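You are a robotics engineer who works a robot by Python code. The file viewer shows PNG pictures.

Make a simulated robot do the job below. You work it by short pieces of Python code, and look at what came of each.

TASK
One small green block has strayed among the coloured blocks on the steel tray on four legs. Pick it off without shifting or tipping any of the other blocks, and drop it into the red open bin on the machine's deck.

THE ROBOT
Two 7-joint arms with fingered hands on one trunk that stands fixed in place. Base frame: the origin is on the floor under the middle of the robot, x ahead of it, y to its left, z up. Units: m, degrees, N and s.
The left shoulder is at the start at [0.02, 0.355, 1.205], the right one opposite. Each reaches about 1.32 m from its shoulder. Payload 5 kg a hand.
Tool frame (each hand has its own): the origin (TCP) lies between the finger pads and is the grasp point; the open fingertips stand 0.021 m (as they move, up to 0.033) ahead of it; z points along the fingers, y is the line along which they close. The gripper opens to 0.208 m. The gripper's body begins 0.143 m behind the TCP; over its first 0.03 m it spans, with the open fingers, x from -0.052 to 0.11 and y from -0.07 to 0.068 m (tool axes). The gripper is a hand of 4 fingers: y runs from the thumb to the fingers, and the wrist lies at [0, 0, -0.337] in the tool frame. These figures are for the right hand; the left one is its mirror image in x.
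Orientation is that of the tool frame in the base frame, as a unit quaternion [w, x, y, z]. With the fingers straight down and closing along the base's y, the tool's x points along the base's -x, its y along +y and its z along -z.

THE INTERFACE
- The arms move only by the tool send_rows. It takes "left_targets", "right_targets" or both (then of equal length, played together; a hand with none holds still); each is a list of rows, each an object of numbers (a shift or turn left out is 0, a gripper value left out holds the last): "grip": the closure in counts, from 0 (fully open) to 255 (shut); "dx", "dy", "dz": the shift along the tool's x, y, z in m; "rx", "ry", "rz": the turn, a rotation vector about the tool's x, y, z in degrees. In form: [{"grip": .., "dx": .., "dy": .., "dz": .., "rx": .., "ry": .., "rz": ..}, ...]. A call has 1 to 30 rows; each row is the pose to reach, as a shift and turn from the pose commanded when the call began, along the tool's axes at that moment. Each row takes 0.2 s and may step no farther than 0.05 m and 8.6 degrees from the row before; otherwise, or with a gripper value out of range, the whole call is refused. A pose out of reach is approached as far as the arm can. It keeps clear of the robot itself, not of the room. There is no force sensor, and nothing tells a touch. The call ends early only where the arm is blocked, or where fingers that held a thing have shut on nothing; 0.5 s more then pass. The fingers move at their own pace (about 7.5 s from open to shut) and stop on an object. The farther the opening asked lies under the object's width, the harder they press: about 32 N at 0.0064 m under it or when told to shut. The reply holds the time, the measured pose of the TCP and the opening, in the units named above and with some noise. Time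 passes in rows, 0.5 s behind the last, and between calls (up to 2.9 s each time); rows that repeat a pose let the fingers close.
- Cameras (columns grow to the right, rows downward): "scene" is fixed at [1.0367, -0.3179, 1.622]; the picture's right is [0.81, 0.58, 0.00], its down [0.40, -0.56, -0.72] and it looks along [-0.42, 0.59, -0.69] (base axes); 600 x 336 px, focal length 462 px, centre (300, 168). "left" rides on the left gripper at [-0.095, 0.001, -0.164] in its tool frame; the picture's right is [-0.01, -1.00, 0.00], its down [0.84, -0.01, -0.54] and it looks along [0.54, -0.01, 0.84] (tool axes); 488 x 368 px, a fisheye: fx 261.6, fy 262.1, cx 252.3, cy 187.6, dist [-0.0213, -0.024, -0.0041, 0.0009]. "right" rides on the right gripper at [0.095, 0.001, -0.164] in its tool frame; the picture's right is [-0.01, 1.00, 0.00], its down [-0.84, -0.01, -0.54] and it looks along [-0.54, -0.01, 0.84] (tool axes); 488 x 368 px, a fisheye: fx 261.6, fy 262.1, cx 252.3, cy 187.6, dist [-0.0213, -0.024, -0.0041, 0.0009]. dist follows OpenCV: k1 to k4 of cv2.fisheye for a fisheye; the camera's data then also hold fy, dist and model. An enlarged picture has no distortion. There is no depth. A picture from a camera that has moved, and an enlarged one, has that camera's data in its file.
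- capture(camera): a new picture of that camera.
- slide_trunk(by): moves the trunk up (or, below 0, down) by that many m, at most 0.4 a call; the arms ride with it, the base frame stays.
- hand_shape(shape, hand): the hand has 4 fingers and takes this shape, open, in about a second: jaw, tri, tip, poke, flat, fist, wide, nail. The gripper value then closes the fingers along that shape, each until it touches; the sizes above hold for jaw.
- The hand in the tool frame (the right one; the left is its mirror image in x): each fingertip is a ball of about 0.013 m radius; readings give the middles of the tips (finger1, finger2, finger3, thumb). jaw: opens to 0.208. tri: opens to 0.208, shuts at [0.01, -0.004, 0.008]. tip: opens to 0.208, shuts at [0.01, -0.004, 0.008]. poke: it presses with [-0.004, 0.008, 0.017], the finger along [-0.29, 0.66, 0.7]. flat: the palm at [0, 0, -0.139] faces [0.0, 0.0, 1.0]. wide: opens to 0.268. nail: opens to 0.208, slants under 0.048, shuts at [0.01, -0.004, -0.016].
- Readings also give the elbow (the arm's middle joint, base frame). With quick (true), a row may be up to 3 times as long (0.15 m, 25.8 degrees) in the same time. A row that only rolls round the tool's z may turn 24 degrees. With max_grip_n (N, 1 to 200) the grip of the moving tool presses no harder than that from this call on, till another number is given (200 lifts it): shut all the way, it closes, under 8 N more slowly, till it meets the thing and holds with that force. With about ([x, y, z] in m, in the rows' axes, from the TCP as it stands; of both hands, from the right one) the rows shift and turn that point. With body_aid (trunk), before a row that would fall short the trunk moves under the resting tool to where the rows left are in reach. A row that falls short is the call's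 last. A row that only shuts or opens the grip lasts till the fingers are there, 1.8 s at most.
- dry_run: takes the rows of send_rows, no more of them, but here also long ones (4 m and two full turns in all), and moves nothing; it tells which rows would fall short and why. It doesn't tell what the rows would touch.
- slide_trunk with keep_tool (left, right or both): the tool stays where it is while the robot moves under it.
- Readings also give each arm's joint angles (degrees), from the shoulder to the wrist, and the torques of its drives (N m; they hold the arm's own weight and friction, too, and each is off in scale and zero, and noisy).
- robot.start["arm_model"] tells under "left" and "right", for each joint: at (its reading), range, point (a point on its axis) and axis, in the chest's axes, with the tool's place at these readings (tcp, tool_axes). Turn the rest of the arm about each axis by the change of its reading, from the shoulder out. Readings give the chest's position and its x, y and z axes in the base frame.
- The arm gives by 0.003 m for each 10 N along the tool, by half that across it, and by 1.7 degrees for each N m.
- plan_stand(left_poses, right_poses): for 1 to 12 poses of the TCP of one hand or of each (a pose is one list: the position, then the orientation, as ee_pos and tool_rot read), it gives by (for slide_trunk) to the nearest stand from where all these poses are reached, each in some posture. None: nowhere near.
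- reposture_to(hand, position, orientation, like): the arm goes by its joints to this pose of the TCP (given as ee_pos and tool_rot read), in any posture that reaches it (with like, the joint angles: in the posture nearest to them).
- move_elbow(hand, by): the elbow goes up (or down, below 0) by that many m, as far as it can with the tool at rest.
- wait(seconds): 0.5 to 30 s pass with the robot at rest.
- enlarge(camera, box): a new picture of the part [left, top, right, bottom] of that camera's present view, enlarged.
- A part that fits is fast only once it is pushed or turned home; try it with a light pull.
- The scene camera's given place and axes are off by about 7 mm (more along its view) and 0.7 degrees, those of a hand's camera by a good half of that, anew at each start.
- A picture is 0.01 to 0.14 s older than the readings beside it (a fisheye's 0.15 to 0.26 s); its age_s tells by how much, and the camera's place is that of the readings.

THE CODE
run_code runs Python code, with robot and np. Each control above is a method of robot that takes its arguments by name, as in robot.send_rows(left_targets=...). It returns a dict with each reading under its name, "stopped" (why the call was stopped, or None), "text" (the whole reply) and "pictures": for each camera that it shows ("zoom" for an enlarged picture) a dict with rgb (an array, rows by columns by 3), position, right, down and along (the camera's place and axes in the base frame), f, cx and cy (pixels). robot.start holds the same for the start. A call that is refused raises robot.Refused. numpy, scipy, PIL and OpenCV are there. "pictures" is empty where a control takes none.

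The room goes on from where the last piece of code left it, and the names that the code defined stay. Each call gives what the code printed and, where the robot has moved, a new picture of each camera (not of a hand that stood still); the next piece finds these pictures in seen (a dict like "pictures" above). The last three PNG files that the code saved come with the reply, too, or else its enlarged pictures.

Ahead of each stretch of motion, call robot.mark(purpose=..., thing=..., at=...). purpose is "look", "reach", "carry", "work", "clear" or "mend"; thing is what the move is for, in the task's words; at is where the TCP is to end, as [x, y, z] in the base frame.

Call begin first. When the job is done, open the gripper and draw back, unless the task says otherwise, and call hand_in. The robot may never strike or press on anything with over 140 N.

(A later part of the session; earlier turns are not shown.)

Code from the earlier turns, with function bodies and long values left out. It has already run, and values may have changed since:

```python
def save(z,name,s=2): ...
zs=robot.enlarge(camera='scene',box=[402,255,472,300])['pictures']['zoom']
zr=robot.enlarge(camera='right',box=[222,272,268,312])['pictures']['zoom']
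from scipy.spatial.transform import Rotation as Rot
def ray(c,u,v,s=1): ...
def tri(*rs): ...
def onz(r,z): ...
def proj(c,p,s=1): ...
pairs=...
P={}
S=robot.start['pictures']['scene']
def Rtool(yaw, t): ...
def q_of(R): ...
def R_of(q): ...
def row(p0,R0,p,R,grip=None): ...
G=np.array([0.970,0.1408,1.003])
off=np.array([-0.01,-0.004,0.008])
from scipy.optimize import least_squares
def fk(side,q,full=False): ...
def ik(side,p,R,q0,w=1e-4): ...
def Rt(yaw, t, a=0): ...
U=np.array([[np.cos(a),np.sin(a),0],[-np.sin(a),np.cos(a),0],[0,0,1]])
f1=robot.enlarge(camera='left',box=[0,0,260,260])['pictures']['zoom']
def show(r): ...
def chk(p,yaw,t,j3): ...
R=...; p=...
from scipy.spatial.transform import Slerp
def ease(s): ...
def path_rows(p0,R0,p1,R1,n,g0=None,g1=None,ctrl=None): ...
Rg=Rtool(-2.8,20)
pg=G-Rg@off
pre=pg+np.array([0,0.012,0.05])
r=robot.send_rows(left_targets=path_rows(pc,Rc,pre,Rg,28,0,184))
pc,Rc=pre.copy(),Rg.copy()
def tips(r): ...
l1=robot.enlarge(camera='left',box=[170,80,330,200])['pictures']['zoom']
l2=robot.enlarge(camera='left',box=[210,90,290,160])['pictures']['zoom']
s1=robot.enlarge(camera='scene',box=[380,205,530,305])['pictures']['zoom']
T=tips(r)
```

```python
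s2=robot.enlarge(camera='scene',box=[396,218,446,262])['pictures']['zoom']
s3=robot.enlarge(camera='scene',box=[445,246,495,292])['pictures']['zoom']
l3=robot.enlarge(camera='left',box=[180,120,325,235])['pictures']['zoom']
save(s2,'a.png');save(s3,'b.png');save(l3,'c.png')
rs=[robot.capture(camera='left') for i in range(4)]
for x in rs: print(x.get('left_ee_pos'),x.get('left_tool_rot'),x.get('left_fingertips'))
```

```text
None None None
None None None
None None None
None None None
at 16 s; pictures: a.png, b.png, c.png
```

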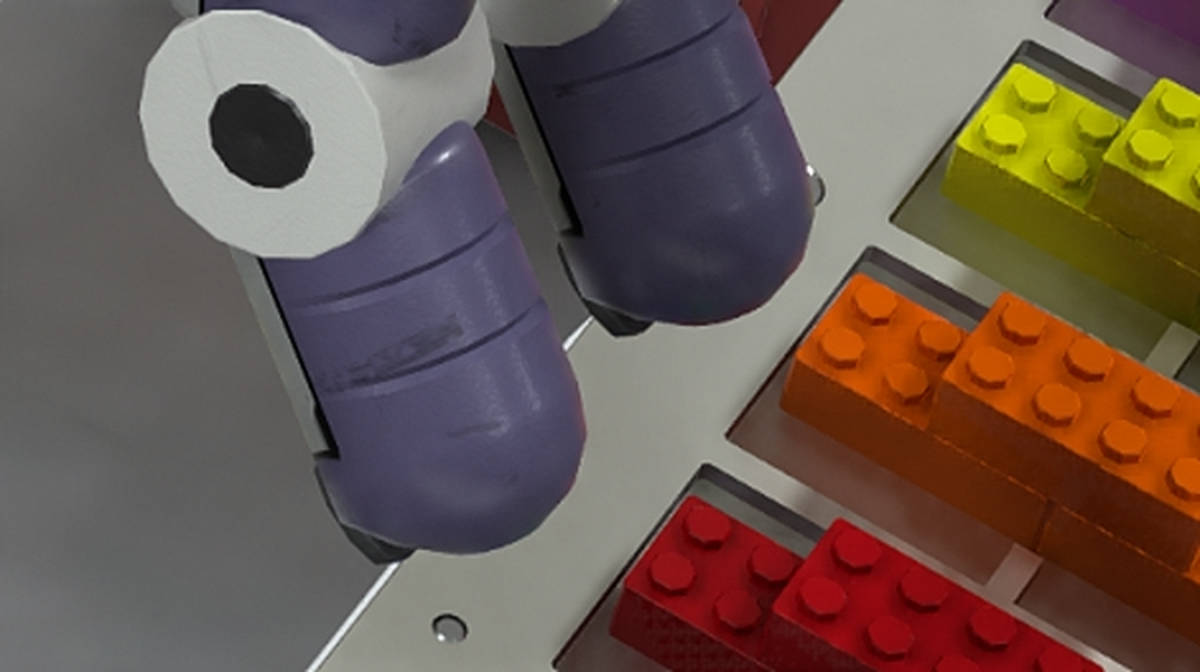

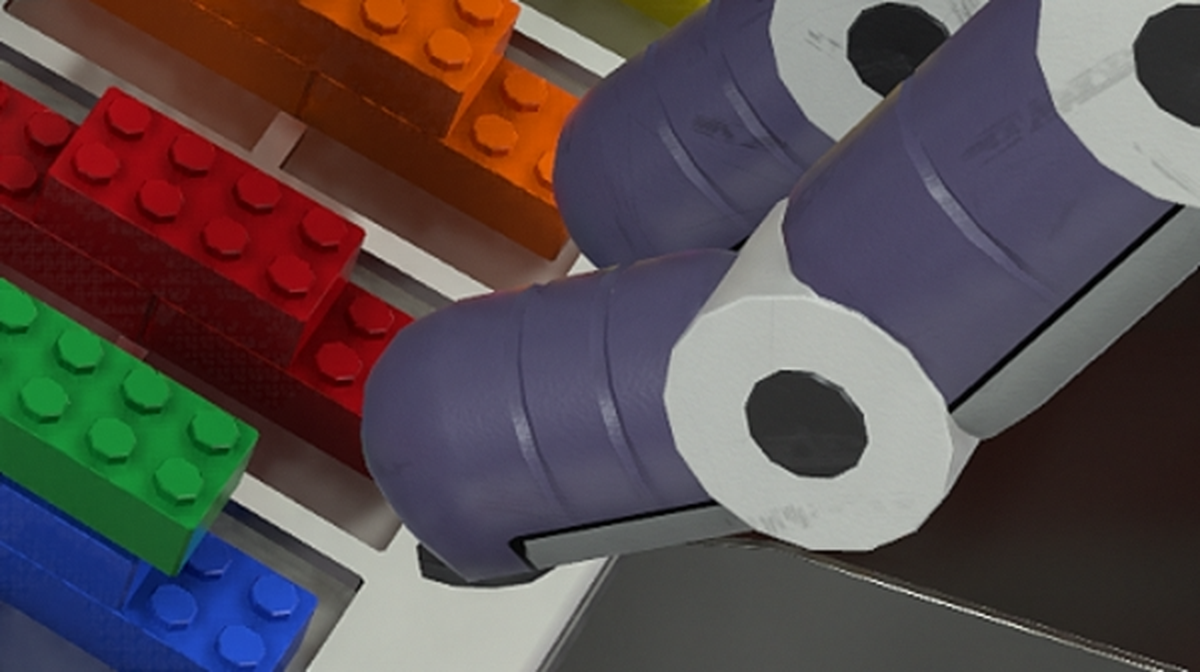

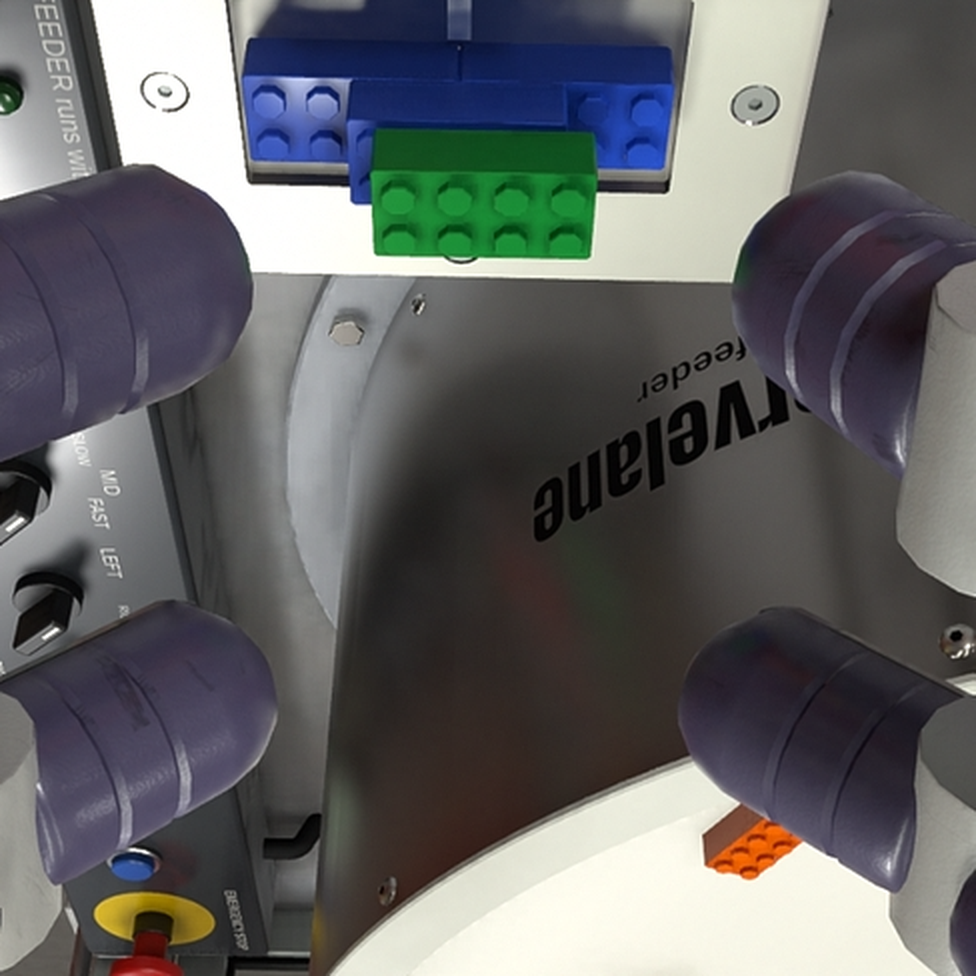

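```python
r_pre=r; T=tips(r_pre)
sil=[('S',s2,1,[(584,425),(578,470),(556,510),(520,541),(470,553),(420,548)]),
('S',s2,0,[(814,205),(808,245),(787,283),(753,311),(705,324),(655,321)]),
('S',s3,2,[(362,415),(368,372),(390,338),(420,316),(366,462),(385,500),(410,530)]),
('S',s3,3,[(553,170),(560,130),(585,95),(558,210),(575,243),(597,266)]),
('L',l3,0,[(150,165),(190,185),(222,207),(246,250),(252,290),(238,330),(210,365)]),
('L',l3,3,[(850,171),(800,184),(765,215),(740,255),(733,295),(742,335)]),
('L',l3,1,[(185,600),(230,617),(262,655),(277,700),(266,742),(235,775)]),
('L',l3,2,[(780,606),(735,618),(700,652),(680,695),(686,738),(715,775)])]
obs=[]
for k,(a_,b_) in pairs.items(): obs+=[('S',zs,k,a_),('R',zr,k,b_)]
for k,uv in {'s00':(359,673),'s10':(459,674),'s20':(559,676),'s30':(659,677),'s01':(357,599),'s11':(460,600),'s21':(562,601),'s31':(665,602),'blue00':(132,503),'blue01':(124,426),'red_top00':(297,147),'red_top31':(636,49)}.items(): obs.append(('L',l2,k,uv))
for k,uv in {'scrA':(225,378),'scrC':(735,389),'pin':(209,279)}.items(): obs.append(('L',l1,k,uv))
others=[k for k in pairs if not(k[0]=='s' and k[1]!='c')]
def unpack(x):
    cams={n:(x[6*i:6*i+3],Rot.from_rotvec(x[6*i+3:6*i+6]).as_matrix()) for i,n in enumerate('SLR')}
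    g=x[18:21]; yaw=x[21]; rad=x[22]; dT=x[23:35].reshape(4,3)
    pts={k:x[35+3*i:38+3*i] for i,k in enumerate(others)}
    u=np.array([np.cos(yaw),np.sin(yaw),0]);v=np.array([-np.sin(yaw),np.cos(yaw),0])
    for i in range(4):
        for j in range(2): pts[f's{i}{j}']=g+u*(i-1.5)*0.008+v*(j-.5)*0.008
    return cams,g,yaw,rad,dT,pts
def cray(cams,n,c,uv):
    o,d=ray(c,*uv,2); return o+cams[n][0],cams[n][1]@d
def res(x):
    cams,g,yaw,rad,dT,pts=unpack(x); e=[]
    for n,c,k,uv in obs:
        o,d=cray(cams,n,c,uv); e+=list(np.cross(pts[k]-o,d)/(0.0004 if n=='R' else 0.0002))
    for n,c,i,uvs in sil:
        for uv in uvs:
            o,d=cray(cams,n,c,uv); e.append((np.linalg.norm(np.cross(T[i]+dT[i]-o,d))-rad)/0.0004)
    e+=list(dT.ravel()/0.0005)
    for i,s in enumerate((1,0.6,0.6)): e+=list(x[6*i:6*i+3]/(0.006*s))+list(x[6*i+3:6*i+6]/(np.radians(0.6)*s))
    return np.array(e)
x0=np.r_[np.zeros(18),G,np.radians(-3),0.013,np.zeros(12),np.ravel([P[k] for k in others])]
sol=least_squares(res,x0,x_scale=0.001); cams,G2,yaw2,rad,dT,pts2=unpack(sol.x)
cov=np.linalg.inv(sol.jac.T@sol.jac)
print('cost',2*sol.cost,len(sol.fun),'G',G2,np.sqrt(np.diag(cov))[18:21],'yaw',np.degrees(yaw2),'rad',rad);print(dT)
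for i,n in enumerate('SLR'): print(n,sol.x[6*i:6*i+3],np.degrees(sol.x[6*i+3:6*i+6]))
for k in others: print(k,pts2[k])
# nail tips, in the plane of each finger
Rm=R_of(r_pre['left_tool_rot'])
for c,i,uv in ((s2,1,(378,562)),(s2,1,(405,559)),(s2,0,(620,336)),(s2,0,(642,333)),(s3,2,(422,574)),(s3,2,(418,550)),(s3,2,(460,586))):
    o,d=cray(cams,'S',c,uv); o=Rm.T@(o-T[i]-dT[i]); d=Rm.T@d
    print(i,uv,[1000*(o+d*(xx-o[0])/d[0]) for xx in (0,0.005)])
```

```text
cost 108.27396789612746 221 G [0.9646 0.1417 1.0025] [0.0003 0.0004 0.0004] yaw -3.6077380677301334 rad 0.013234059210667393
[[ 0.0002  0.0002 -0.0007]
 [ 0.0007 -0.0005  0.0003]
 [-0.0009 -0.0005  0.0006]
 [ 0.0002  0.0006 -0.    ]]
S [-0.0067  0.003  -0.0059] [ 0.0936 -0.04   -0.0354]
L [ 0.0003  0.0106 -0.0014] [-0.1006  0.02   -0.2256]
R [-0.0012 -0.0021  0.0001] [0.23   0.2473 0.2171]
scrA [0.916  0.1447 0.9743]
scrB [0.9591 0.112  0.9743]
scrC [1.0057 0.1389 0.9742]
pin [0.9171 0.1643 0.9743]
blue00 [0.9325 0.1397 0.982 ]
blue01 [0.933  0.1476 0.982 ]
red_top00 [0.951  0.1785 0.9915]
red_top31 [0.9752 0.1851 0.9913]
1 (378, 562) [array([ 0.    ,  0.9807, 18.7617]), array([ 5.    , -0.1129, 15.437 ])]
1 (405, 559) [array([ 0.    , -1.2976, 16.8664]), array([ 5.    , -2.3718, 13.5577])]
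0 (620, 336) [array([-0.    ,  0.5129, 18.5197]), array([ 5.    , -0.4725, 15.5007])]
0 (642, 333) [array([ 0.    , -1.4122, 16.9015]), array([ 5.    , -2.3827, 13.8951])]
2 (422, 574) [array([ 0.    ,  0.6223, 19.0932]), array([ 5.    ,  0.2269, 15.7635])]
2 (418, 550) [array([ 0.    ,  1.8996, 16.9294]), array([ 5.    ,  1.4934, 13.618 ])]
2 (460, 586) [array([ 0.    , -2.8829, 18.0682]), array([ 5.    , -3.2484, 14.7472])]
at 16 s; pictures: none, as the robot has not moved
```

```python
mid=(T[0]+dT[0]+T[3]+dT[3])/2
offp=Rc.T@(mid-pc); print(mid,offp)
Rg=Rtool(-3.4,20); tgt=G2+np.array([-0.0006,0,0.0003]); pg=tgt-Rg@offp
robot.mark(purpose='reach',thing='small green block',at=[float(x) for x in pg])
rows=path_rows(pc,Rc,pg,Rg,11,ctrl=[pg+[0,0,0.03]])
for i,w in enumerate(rows): w['grip']=float(min(199,184+3*(i+1)))
r=robot.send_rows(left_targets=rows); show(r)
pc,Rc=pg.copy(),Rg.copy(); print(pg,tips(r))
l1b=robot.enlarge(camera='left',box=[200,105,305,190])['pictures']['zoom']
s1b=robot.enlarge(camera='scene',box=[392,245,482,305])['pictures']['zoom']
r1b=robot.enlarge(camera='right',box=[222,272,268,312])['pictures']['zoom']
save(l1b,'a.png');save(s1b,'b.png');save(r1b,'c.png')
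```

```text
[0.9673 0.1707 1.0467] [-0.0289 -0.0004  0.0079]
stopped None
clock 18.4
left_ee_pos [0.9629, 0.1156, 1.0208]
left_tool_rot [-0.126, -0.675, 0.718, -0.118]
left_grip_width 0.0454
left_shape tip
left_fingertips [[-0.0287, 0.036, 0.0075], [0.0288, 0.0361, 0.0082], [0.0289, -0.0344, 0.0094], [-0.0295, -0.0349, 0.0086]]
left_joint angles [98.3, 6.9, -91.3, 29.8, -66.9, 90.1, 20.7]
left_joint torques [74.99, -0.06, 16.45, -2.69, 1.52, -0.74, -0.1]
left_elbow [0.5276, 0.3788, 1.2761]
chest position [0.0003, -0.0011, 1.205]
[0.9621 0.1173 1.0201] [[0.9285 0.1422 1.004 ]
 [0.925  0.088  1.0229]
 [0.9954 0.0832 1.0218]
 [0.9993 0.1382 1.0027]]
at 18 s; pictures: scene, left, a.png, b.png, c.png
```

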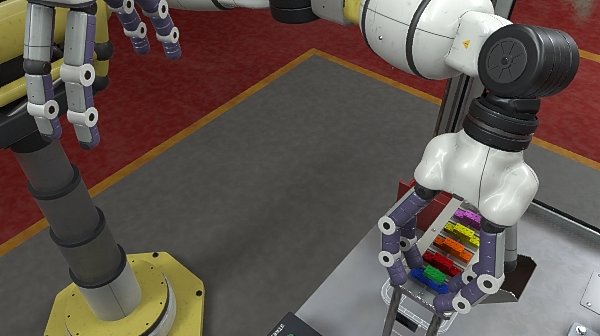

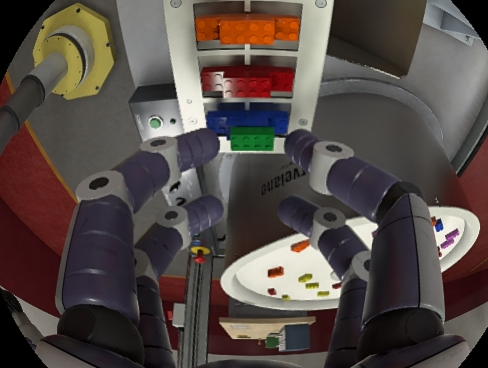

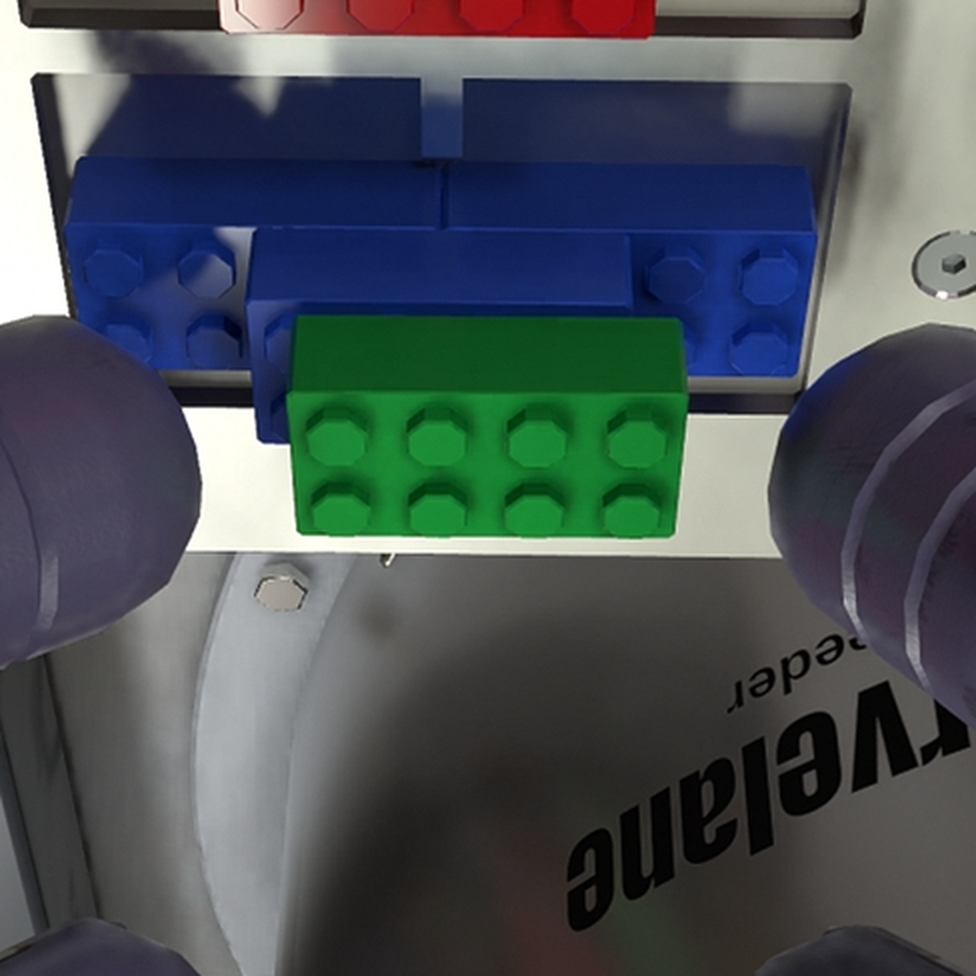

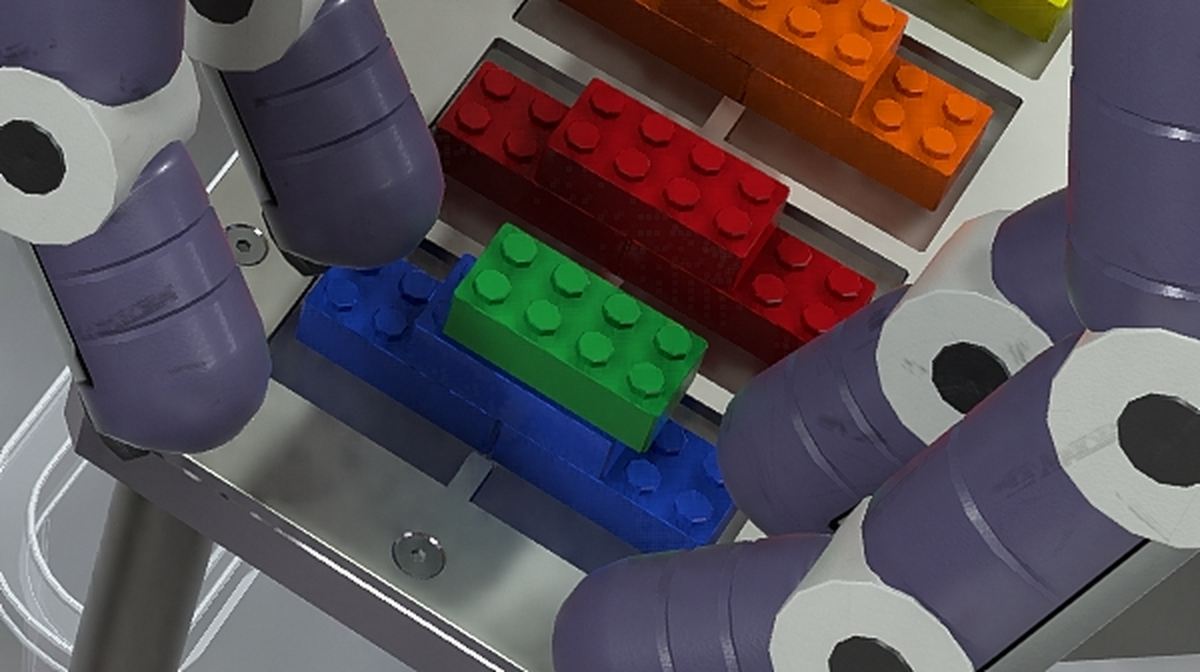

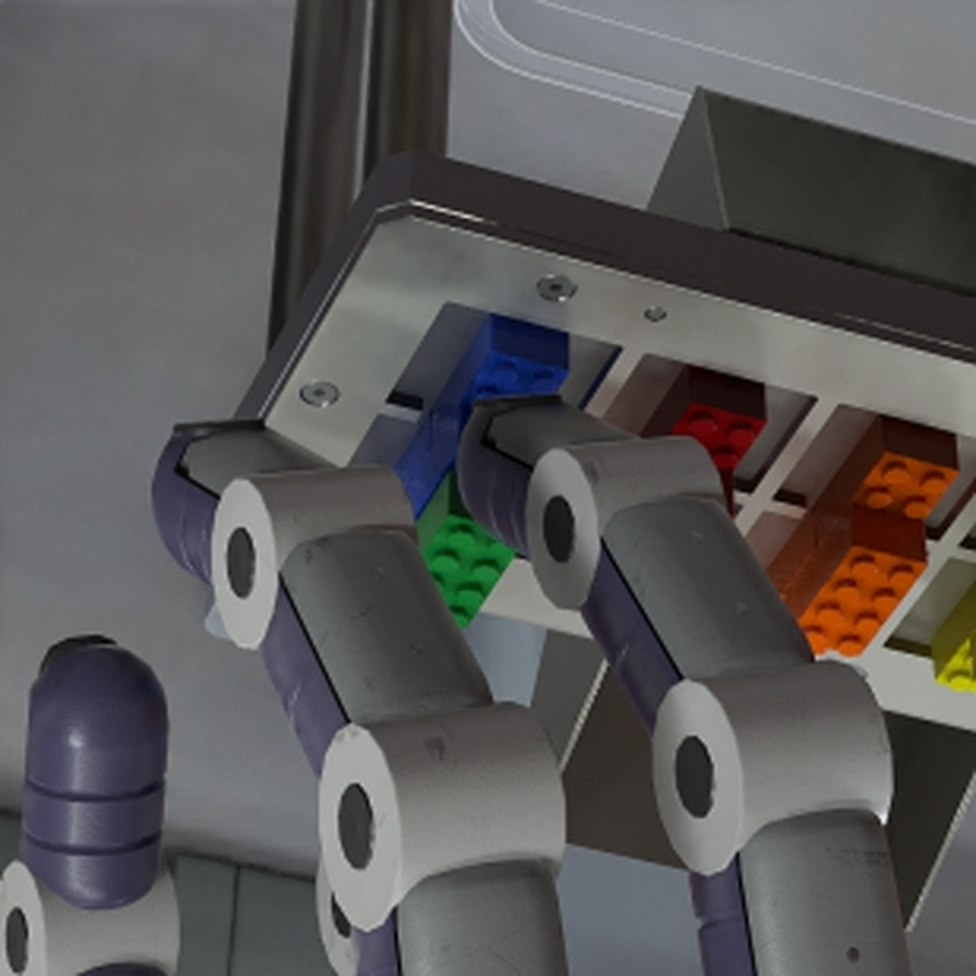

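```python
st={'s01':(335,441),'s11':(437,441),'s21':(537,442),'s31':(638,443),'s00':(340,512),'s10':(438,513),'s20':(534,513),'s30':(630,514)}
sh=[]
for k,uv in st.items():
    o,d=cray(cams,'L',l1b,uv); w=pts2[k]-o; sh.append(w-d*(w@d))
sh=np.mean(sh,0); print('shift',sh)
Tn=tips(r)
for i,Ls,Ss in ((0,[(50,316),(100,337),(155,368),(190,425),(202,485),(190,535),(165,585)],[(443,185),(438,215),(422,243),(397,262),(365,269),(335,266)]),(3,[(930,323),(870,340),(815,378),(780,435),(768,490),(778,540),(800,590)],[(717,440),(724,408),(720,470),(733,500),(755,522),(780,534)])):
    rays=[(cray(cams,'L',l1b,uv)[0]+sh,cray(cams,'L',l1b,uv)[1]) for uv in Ls]+[cray(cams,'S',s1b,uv) for uv in Ss]
    s=least_squares(lambda c:[1000*(np.linalg.norm(np.cross(c-o,d))-rad) for o,d in rays],Tn[i],x_scale=0.001)
    print(i,U@(s.x-G2)*1000,U@(Tn[i]-G2)*1000,np.abs(s.fun).max())
```

```text
shift [ 0.0025 -0.0006  0.0005]
0 [-36.4093  -0.5867   0.6844] [-36.0717  -1.7537   1.5025] 0.41586925269085884
3 [35.7973 -0.2088  0.8304] [34.8271 -1.3043  0.1499] 0.7424199796188126
at 18 s; pictures: none, as the robot has not moved
```

```python
pg2=pc+np.array([0,0.0003,-0.001])
robot.mark(purpose='reach',thing='small green block',at=[float(x) for x in pg2])
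rows=[row(pc,Rc,pg2,Rc,204),row(pc,Rc,pg2,Rc,255)]
r=robot.send_rows(left_targets=rows,max_grip_n=5); show(r); print(r['text'][:300])
pc=pg2.copy(); print(tips(r))
l1c=robot.enlarge(camera='left',box=[200,105,305,190])['pictures']['zoom']
s1c=robot.enlarge(camera='scene',box=[392,245,482,305])['pictures']['zoom']
save(l1c,'a.png');save(s1c,'b.png')
```

```text
stopped None
clock 21.3
left_ee_pos [0.9629, 0.1175, 1.0187]
left_tool_rot [-0.126, -0.675, 0.718, -0.118]
left_grip_width 0.0153
left_shape tip
left_fingertips [[-0.0297, 0.028, 0.0082], [0.0293, 0.0116, 0.0095], [0.0283, -0.0101, 0.0086], [-0.0285, -0.025, 0.0078]]
left_joint angles [98.2, 7.0, -91.3, 29.9, -67.0, 90.0, 20.8]
left_joint torques [74.25, 0.23, 16.75, -2.17, 1.58, -0.74, -0.08]
left_elbow [0.5276, 0.3788, 1.2761]
chest position [0.0002, -0.0011, 1.205]
clock: 21.3
left_ee_pos: [0.9629, 0.1175, 1.0187]
left_tool_rot: [-0.126, -0.675, 0.718, -0.118]
left_grip_width: 0.0153
left_shape: tip
left_fingertips: [[-0.0297, 0.028, 0.0082], [0.0293, 0.0116, 0.0095], [0.0283, -0.0101, 0.0086], [-0.0285, -0.025, 0.0078]]
left_joint angles: [98.2, 7.0, -91.3, 2
[[0.9365 0.1443 1.0009]
 [0.9494 0.0875 1.0197]
 [0.9712 0.0874 1.0202]
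 [0.9893 0.1401 1.0017]]
at 21 s; pictures: scene, left, a.png, b.png
```

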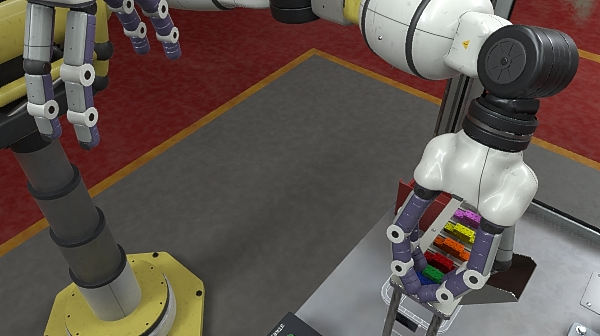

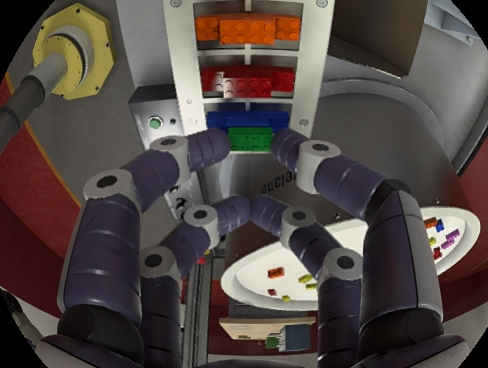

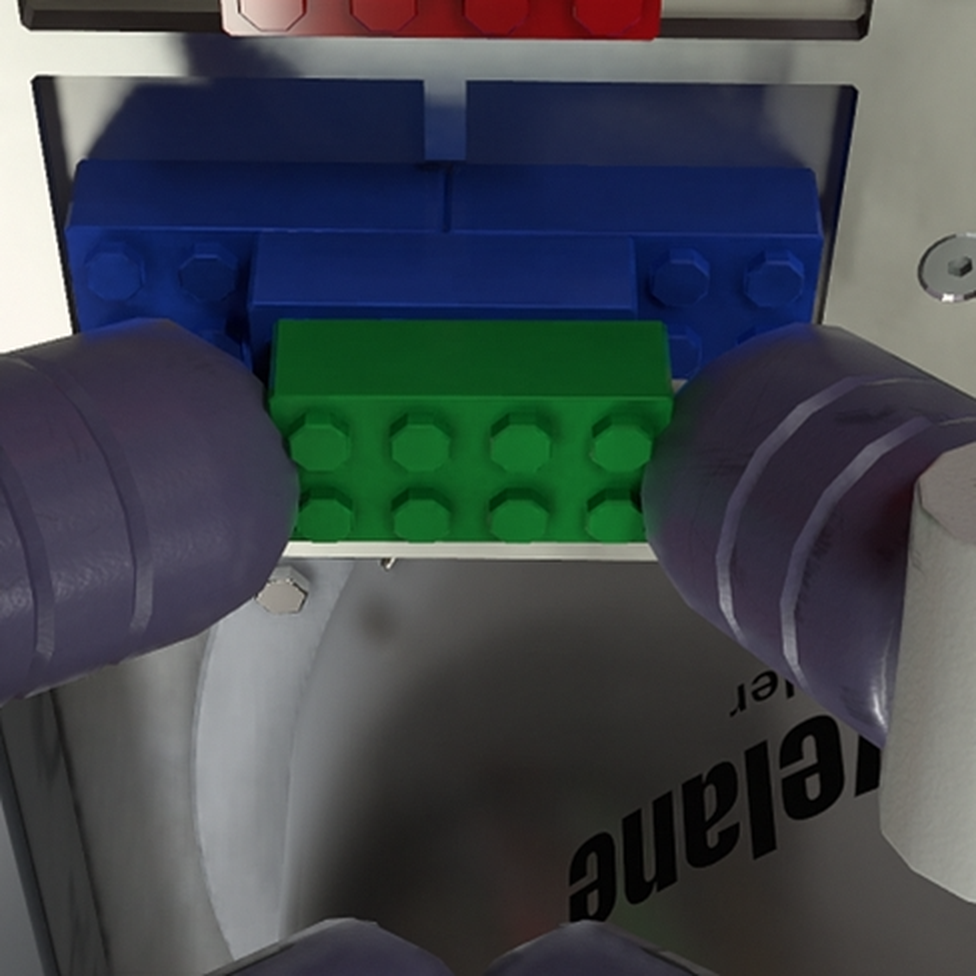

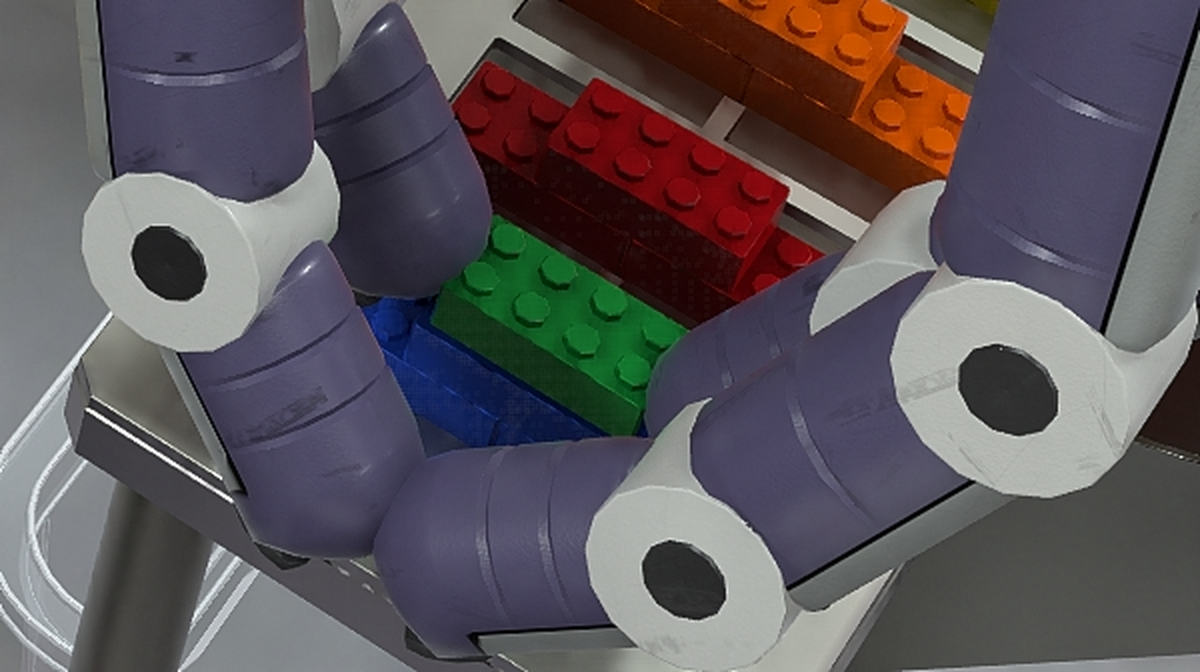

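```python
pdrop=np.array([0.893,0.505,0.82])
robot.mark(purpose='carry',thing='small green block',at=[float(x) for x in pdrop])
pl=pc+np.array([0,0,0.04])
r=robot.send_rows(left_targets=path_rows(pc,Rc,pl,Rc,7)); show(r)
pc=pl.copy()
l1d=robot.enlarge(camera='left',box=[190,85,315,190])['pictures']['zoom']
s1d=robot.enlarge(camera='scene',box=[392,225,502,305])['pictures']['zoom']
sp=robot.enlarge(camera='right',box=[330,150,488,330])['pictures']['zoom']
save(l1d,'a.png');save(s1d,'b.png');save(sp,'c.png')
print('post foot (left cam, start)',onz(ray(f1,706,302,2),0.726),onz(ray(f1,722,250,2),0.726),onz(ray(f1,668,283,2),0.75))
for z in (1.0,1.05,1.1,1.15): print(z,onz(ray(S,920,82,2),z),onz(ray(S,888,74,2),z))
for t in (0,-5):
  for j3 in (-120,-90,-70):
    q,e=ik('left',pdrop,Rtool(-3.6,t),np.array([95,25,j3,50,-70,85,30.]))
    _,_,pt=fk('left',q,True); a_,b_=pt[3][:2],pt[5][:2]; u=(b_-a_)/np.linalg.norm(b_-a_); w=np.array([0.76,0.655])-a_
    print(t,np.round(q),pt[3],pt[5],'forearm axis to post',abs(u[0]*w[1]-u[1]*w[0]))
```

```text
stopped None
clock 23.0
left_ee_pos [0.963, 0.1173, 1.0592]
left_tool_rot [-0.127, -0.675, 0.718, -0.119]
left_grip_width 0.0148
left_shape tip
left_fingertips [[-0.0297, 0.028, 0.0082], [0.0293, 0.0116, 0.0095], [0.0283, -0.0101, 0.0086], [-0.0285, -0.025, 0.0078]]
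left_joint angles [100.4, 4.9, -90.7, 25.2, -66.6, 93.1, 19.3]
left_joint torques [74.01, 0.36, 14.39, -2.67, 1.51, -0.58, -0.11]
left_elbow [0.5196, 0.3594, 1.2972]
chest position [0.0003, -0.0013, 1.205]
post foot (left cam, start) [0.7561 0.6692 0.726 ] [0.7953 0.6617 0.726 ] [0.7477 0.7017 0.75  ]
1.0 [0.7189 0.8839 1.    ] [0.674  0.8799 1.    ]
1.05 [0.7445 0.7873 1.05  ] [0.7032 0.7836 1.05  ]
1.1 [0.77   0.6907 1.1   ] [0.7323 0.6873 1.1   ]
1.15 [0.7956 0.5941 1.15  ] [0.7615 0.591  1.15  ]
0 [  99.   36. -116.   60.  -73.   76.   16.] [0.4489 0.6278 1.2589] [0.893  0.505  1.1572] forearm axis to post 0.10914514905675522
0 [  92.   38. -101.   60.  -84.   83.   18.] [0.4443 0.64   1.2127] [0.893  0.505  1.1572] forearm axis to post 0.1053533800897286
0 [ 87.  38. -90.  60. -91.  87.  18.] [0.4421 0.6422 1.1808] [0.893  0.505  1.1572] forearm axis to post 0.10479911286702069
-5 [ 101.   34. -119.   61.  -76.   76.   20.] [0.4549 0.6162 1.268 ] [0.8912 0.4756 1.1559] forearm axis to post 0.1305291165366976
-5 [  93.   37. -103.   61.  -87.   83.   21.] [0.4502 0.6307 1.2203] [0.8912 0.4756 1.1559] forearm axis to post 0.12570564331570908
-5 [ 88.  37. -92.  61. -95.  88.  21.] [0.4478 0.6342 1.1872] [0.8912 0.4756 1.1559] forearm axis to post 0.1247302161799329
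at 23 s; pictures: scene, left, a.png, b.png, c.png
```

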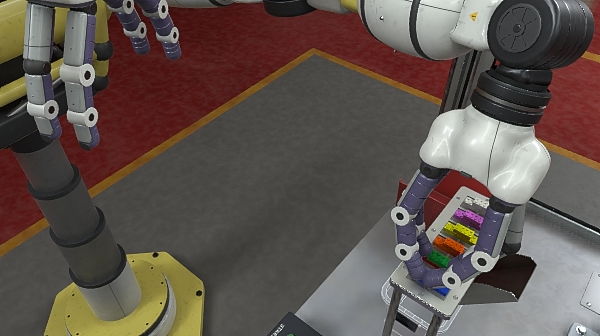

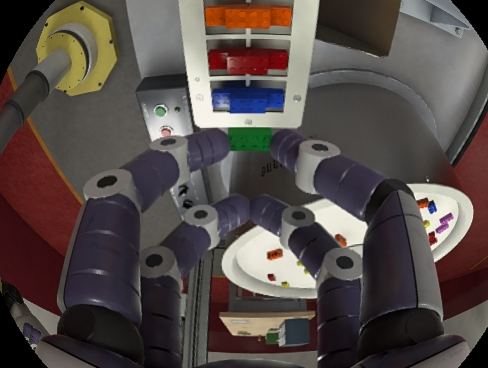

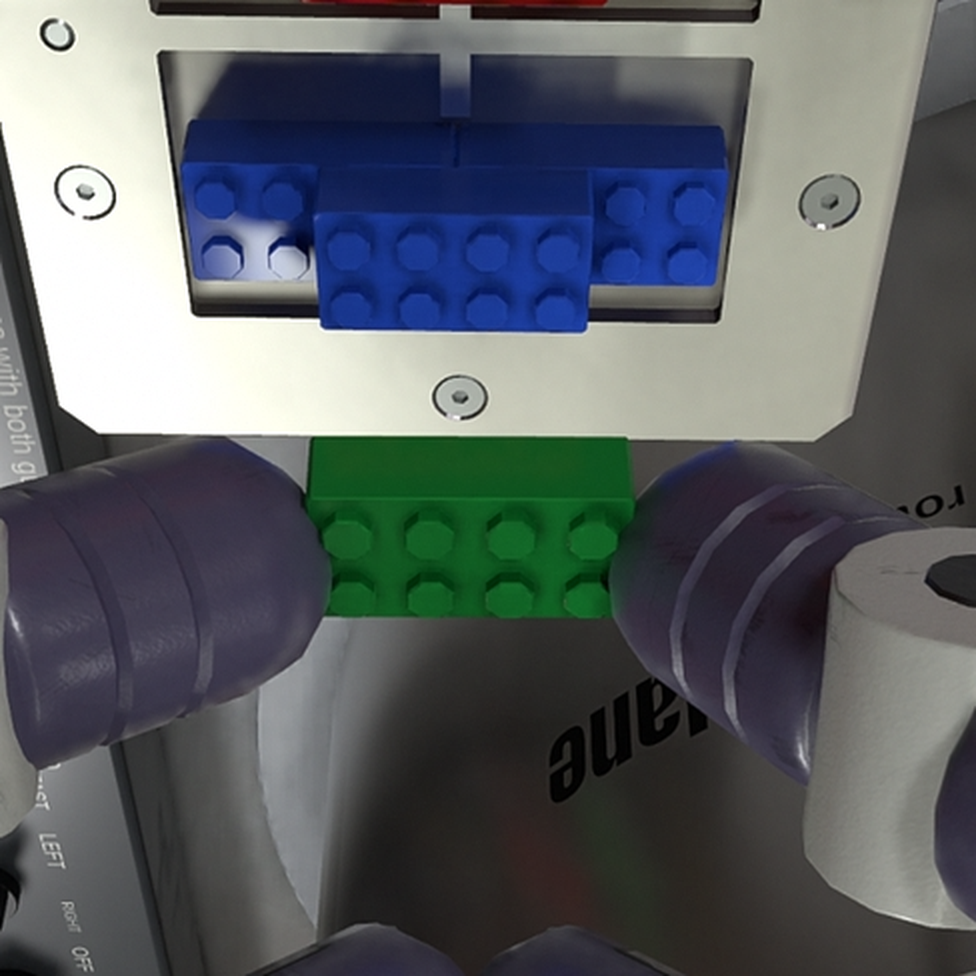

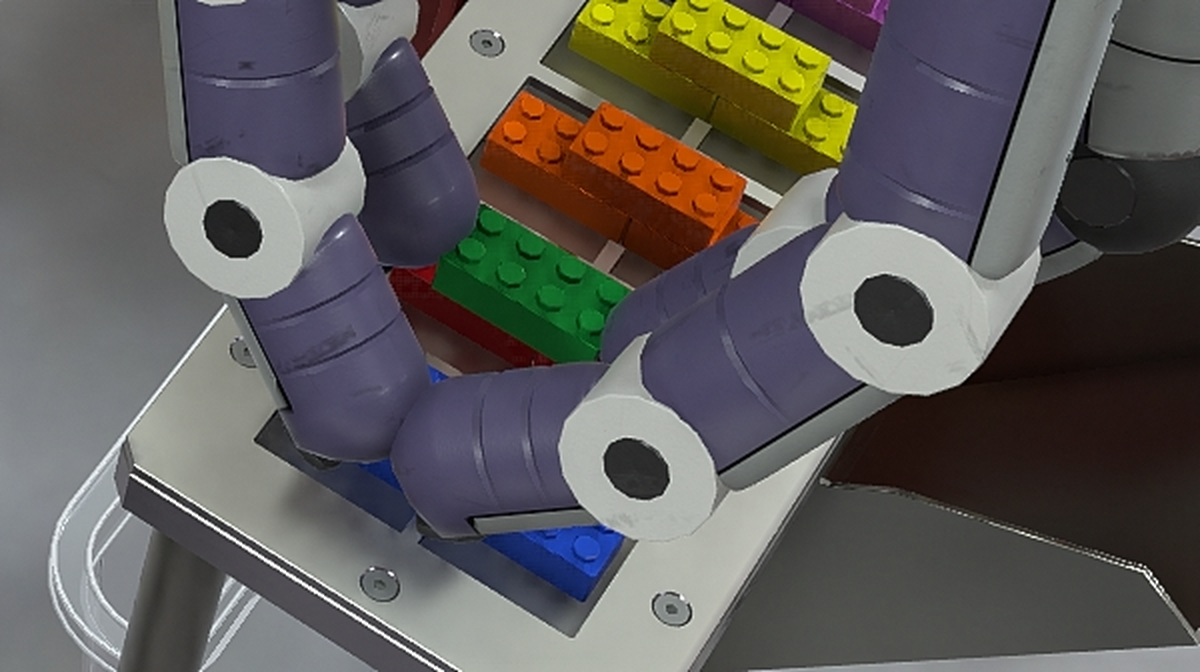

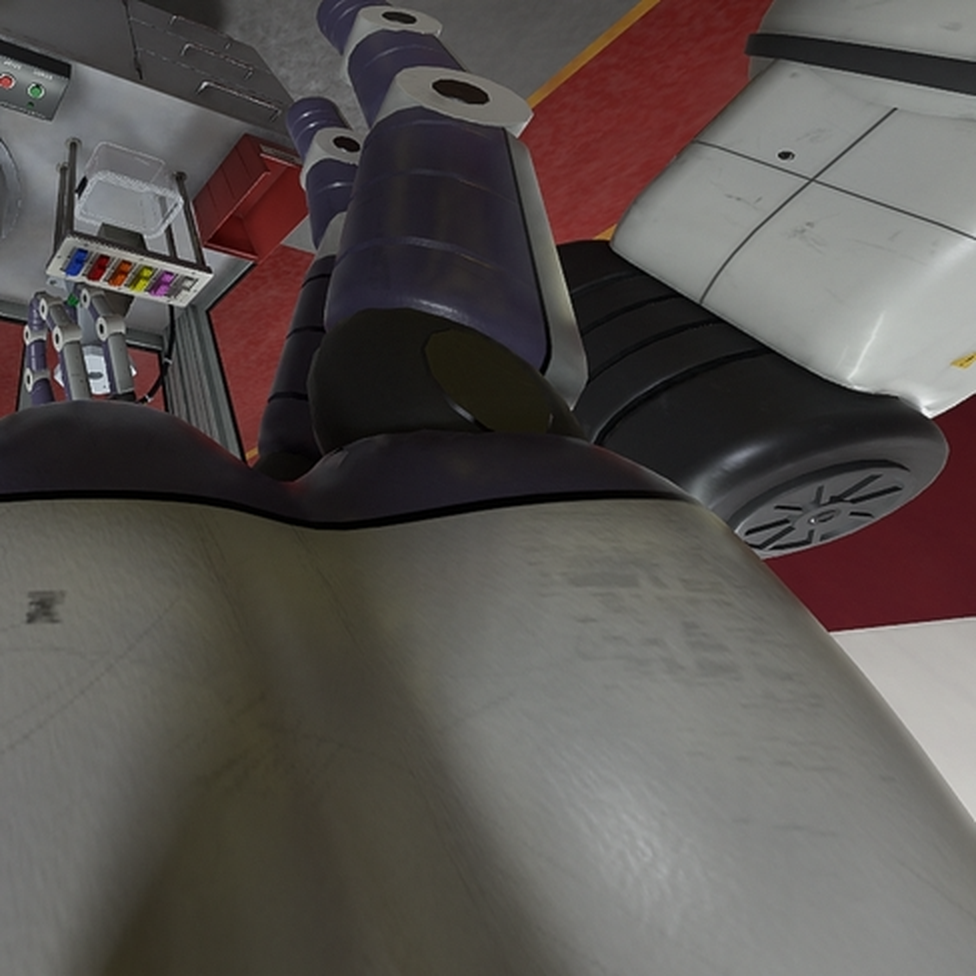

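```python
Rd=Rtool(-3.6,-5); pdrop=np.array([0.892,0.509,0.825])
ctrl=[np.array(c) for c in ([0.93,0.33,1.07],[0.892,0.515,1.11],[0.892,0.51,0.99])]
n=24; sl=Slerp([0,1],Rot.from_matrix([Rc,Rd])); rows=[]; q=np.array(r['left_joint angles'])
H=np.array([[sx*x,sy*y,z] for x,y,z in ((0.043,0.04,0.025),(0.046,0.07,-0.005),(0.048,0.10,-0.06),(0.056,0.08,-0.143),(0.056,0.08,-0.2)) for sx in(-1,1) for sy in(-1,0,1)]+[[-0.125,0,-0.15]])
def dbox(p,lo,hi): return np.linalg.norm(np.maximum(0,np.maximum(np.array(lo)-p,p-np.array(hi))),axis=1).min()
for i in range(1,n+1):
    s=ease(i/n); pts=[pc]+ctrl+[pdrop]
    while len(pts)>1: pts=[a+(b-a)*s for a,b in zip(pts[:-1],pts[1:])]
    Ri=sl(ease(min(1,i/(0.68*n)))).as_matrix(); rows.append(row(pc,Rc,pts[0],Ri))
    W=pts[0]+H@Ri.T; q,e=ik('left',pts[0],Ri,q); _,_,pt=fk('left',q,True)
    print(i,pts[0],'tray',round(dbox(W,(0.90,0.09,0.7),(1.04,0.39,0.993)),3),'ymax',W[:,1].max().round(3),'wrist',pt[5],'elb',round(q[3]))
print(robot.dry_run(left_targets=rows)['text'])
```

```text
1 [0.9615 0.1219 1.0593] tray 0.028 ymax 0.29 wrist [0.9682 0.2355 1.3767] elb 26
2 [0.9596 0.1343 1.06  ] tray 0.029 ymax 0.301 wrist [0.9661 0.2436 1.3789] elb 28
3 [0.9565 0.1538 1.0612] tray 0.031 ymax 0.318 wrist [0.9627 0.2565 1.3823] elb 31
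4 [0.9525 0.1794 1.063 ] tray 0.034 ymax 0.341 wrist [0.9581 0.2734 1.3867] elb 34
5 [0.9475 0.21   1.0651] tray 0.037 ymax 0.368 wrist [0.9525 0.2936 1.3918] elb 37
6 [0.9418 0.2441 1.0675] tray 0.041 ymax 0.398 wrist [0.9461 0.316  1.3969] elb 40
7 [0.9356 0.2803 1.0694] tray 0.044 ymax 0.43 wrist [0.9391 0.3396 1.4013] elb 43
8 [0.9291 0.3171 1.0703] tray 0.047 ymax 0.461 wrist [0.9319 0.3631 1.4044] elb 45
9 [0.9227 0.3529 1.0695] tray 0.047 ymax 0.492 wrist [0.9246 0.3856 1.4051] elb 48
10 [0.9165 0.3864 1.066 ] tray 0.051 ymax 0.52 wrist [0.9177 0.406  1.4027] elb 50
11 [0.9108 0.4165 1.0594] tray 0.042 ymax 0.544 wrist [0.9112 0.4237 1.3965] elb 52
12 [0.9059 0.4423 1.049 ] tray 0.031 ymax 0.565 wrist [0.9056 0.4383 1.3862] elb 54
13 [0.9017 0.4634 1.0347] tray 0.033 ymax 0.582 wrist [0.9009 0.4497 1.3716] elb 56
14 [0.8985 0.4797 1.0167] tray 0.046 ymax 0.595 wrist [0.8971 0.4584 1.3532] elb 57
15 [0.896  0.4917 0.9953] tray 0.051 ymax 0.604 wrist [0.8943 0.465  1.3314] elb 59
16 [0.8943 0.4997 0.9713] tray 0.059 ymax 0.611 wrist [0.8924 0.4705 1.3072] elb 60
17 [0.8932 0.5047 0.9458] tray 0.056 ymax 0.616 wrist [0.8913 0.4754 1.2817] elb 61
18 [0.8925 0.5075 0.92  ] tray 0.058 ymax 0.619 wrist [0.8907 0.4781 1.2559] elb 61
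19 [0.8922 0.5087 0.895 ] tray 0.059 ymax 0.62 wrist [0.8904 0.4793 1.2309] elb 62
20 [0.8921 0.5091 0.8722] tray 0.049 ymax 0.62 wrist [0.8902 0.4797 1.2081] elb 62
21 [0.892  0.5092 0.8528] tray 0.046 ymax 0.62 wrist [0.8902 0.4798 1.1887] elb 62
22 [0.892  0.5091 0.8379] tray 0.046 ymax 0.62 wrist [0.8902 0.4797 1.1738] elb 62
23 [0.892  0.509  0.8283] tray 0.046 ymax 0.62 wrist [0.8902 0.4796 1.1642] elb 62
24 [0.892 0.509 0.825] tray 0.046 ymax 0.62 wrist [0.8902 0.4796 1.1609] elb 62
every row is in reach
left fingertips at the last pose, as now bent (base frame): [[0.866, 0.54, 0.82], [0.879, 0.482, 0.814], [0.9, 0.48, 0.814], [0.919, 0.537, 0.82]]
at 23 s; pictures: scene
```

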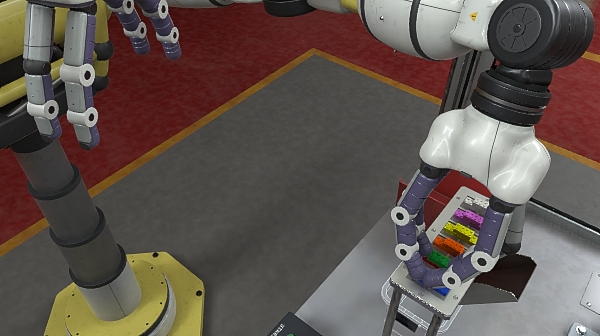

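```python
robot.mark(purpose='carry',thing='small green block',at=[float(x) for x in pdrop])
r=robot.send_rows(left_targets=rows); show(r)
pc,Rc=pdrop.copy(),Rd.copy()
s1e=robot.enlarge(camera='scene',box=[370,110,560,240])['pictures']['zoom']
save(s1e,'a.png')
```

```text
stopped None
clock 28.3
left_ee_pos [0.8913, 0.5115, 0.8246]
left_tool_rot [0.03, -0.684, 0.728, 0.03]
left_grip_width 0.0148
left_shape tip
left_fingertips [[-0.0297, 0.028, 0.0082], [0.0293, 0.0116, 0.0095], [0.0283, -0.0101, 0.0086], [-0.0285, -0.025, 0.0078]]
left_joint angles [94.8, 36.8, -105.6, 61.4, -85.0, 82.5, 20.5]
left_joint torques [66.82, -2.38, 25.43, -4.88, -0.57, -0.05, -0.03]
left_elbow [0.4492, 0.632, 1.2305]
chest position [0.0001, 0.0007, 1.2043]
at 28 s; pictures: scene, left, a.png
```

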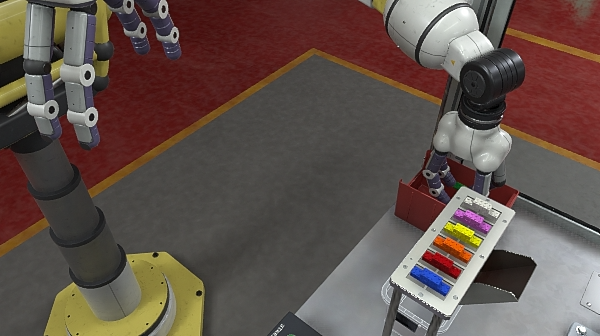

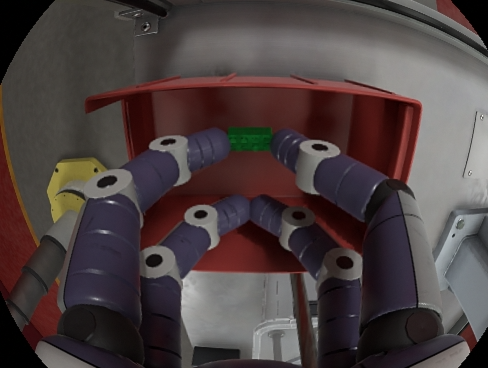

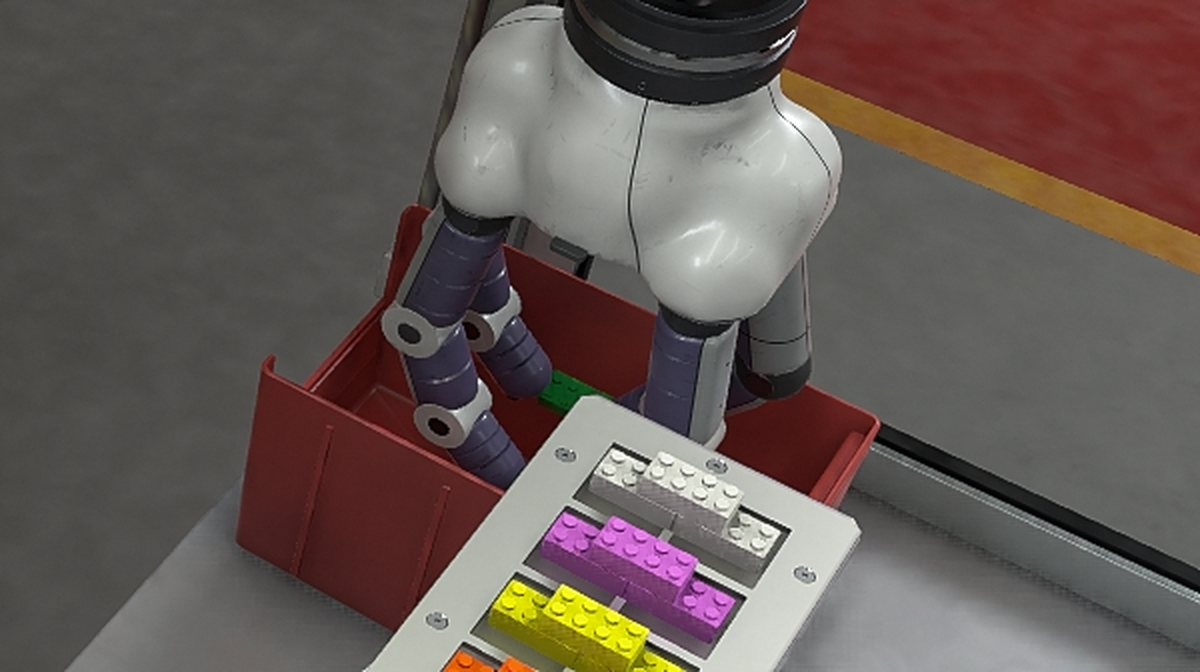

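```python
robot.mark(purpose='clear',thing='small green block',at=[float(x) for x in pc])
r=robot.send_rows(left_targets=[{'grip':185}]); show(r)
l1f=robot.enlarge(camera='left',box=[130,90,400,280])['pictures']['zoom']
save(l1f,'a.png')
```

```text
stopped None
clock 29.4
left_ee_pos [0.8913, 0.5116, 0.825]
left_tool_rot [0.03, -0.684, 0.728, 0.029]
left_grip_width 0.0572
left_shape tip
left_fingertips [[-0.0293, 0.043, 0.0076], [0.0295, 0.0405, 0.0078], [0.0284, -0.0415, 0.0083], [-0.0292, -0.041, 0.0097]]
left_joint angles [94.8, 36.8, -105.6, 61.5, -85.0, 82.5, 20.5]
left_joint torques [66.4, -3.19, 25.5, -5.12, -0.5, 0.04, -0.07]
left_elbow [0.4492, 0.632, 1.2305]
chest position [0.0, 0.0007, 1.2043]
at 29 s; pictures: scene, left, a.png
```

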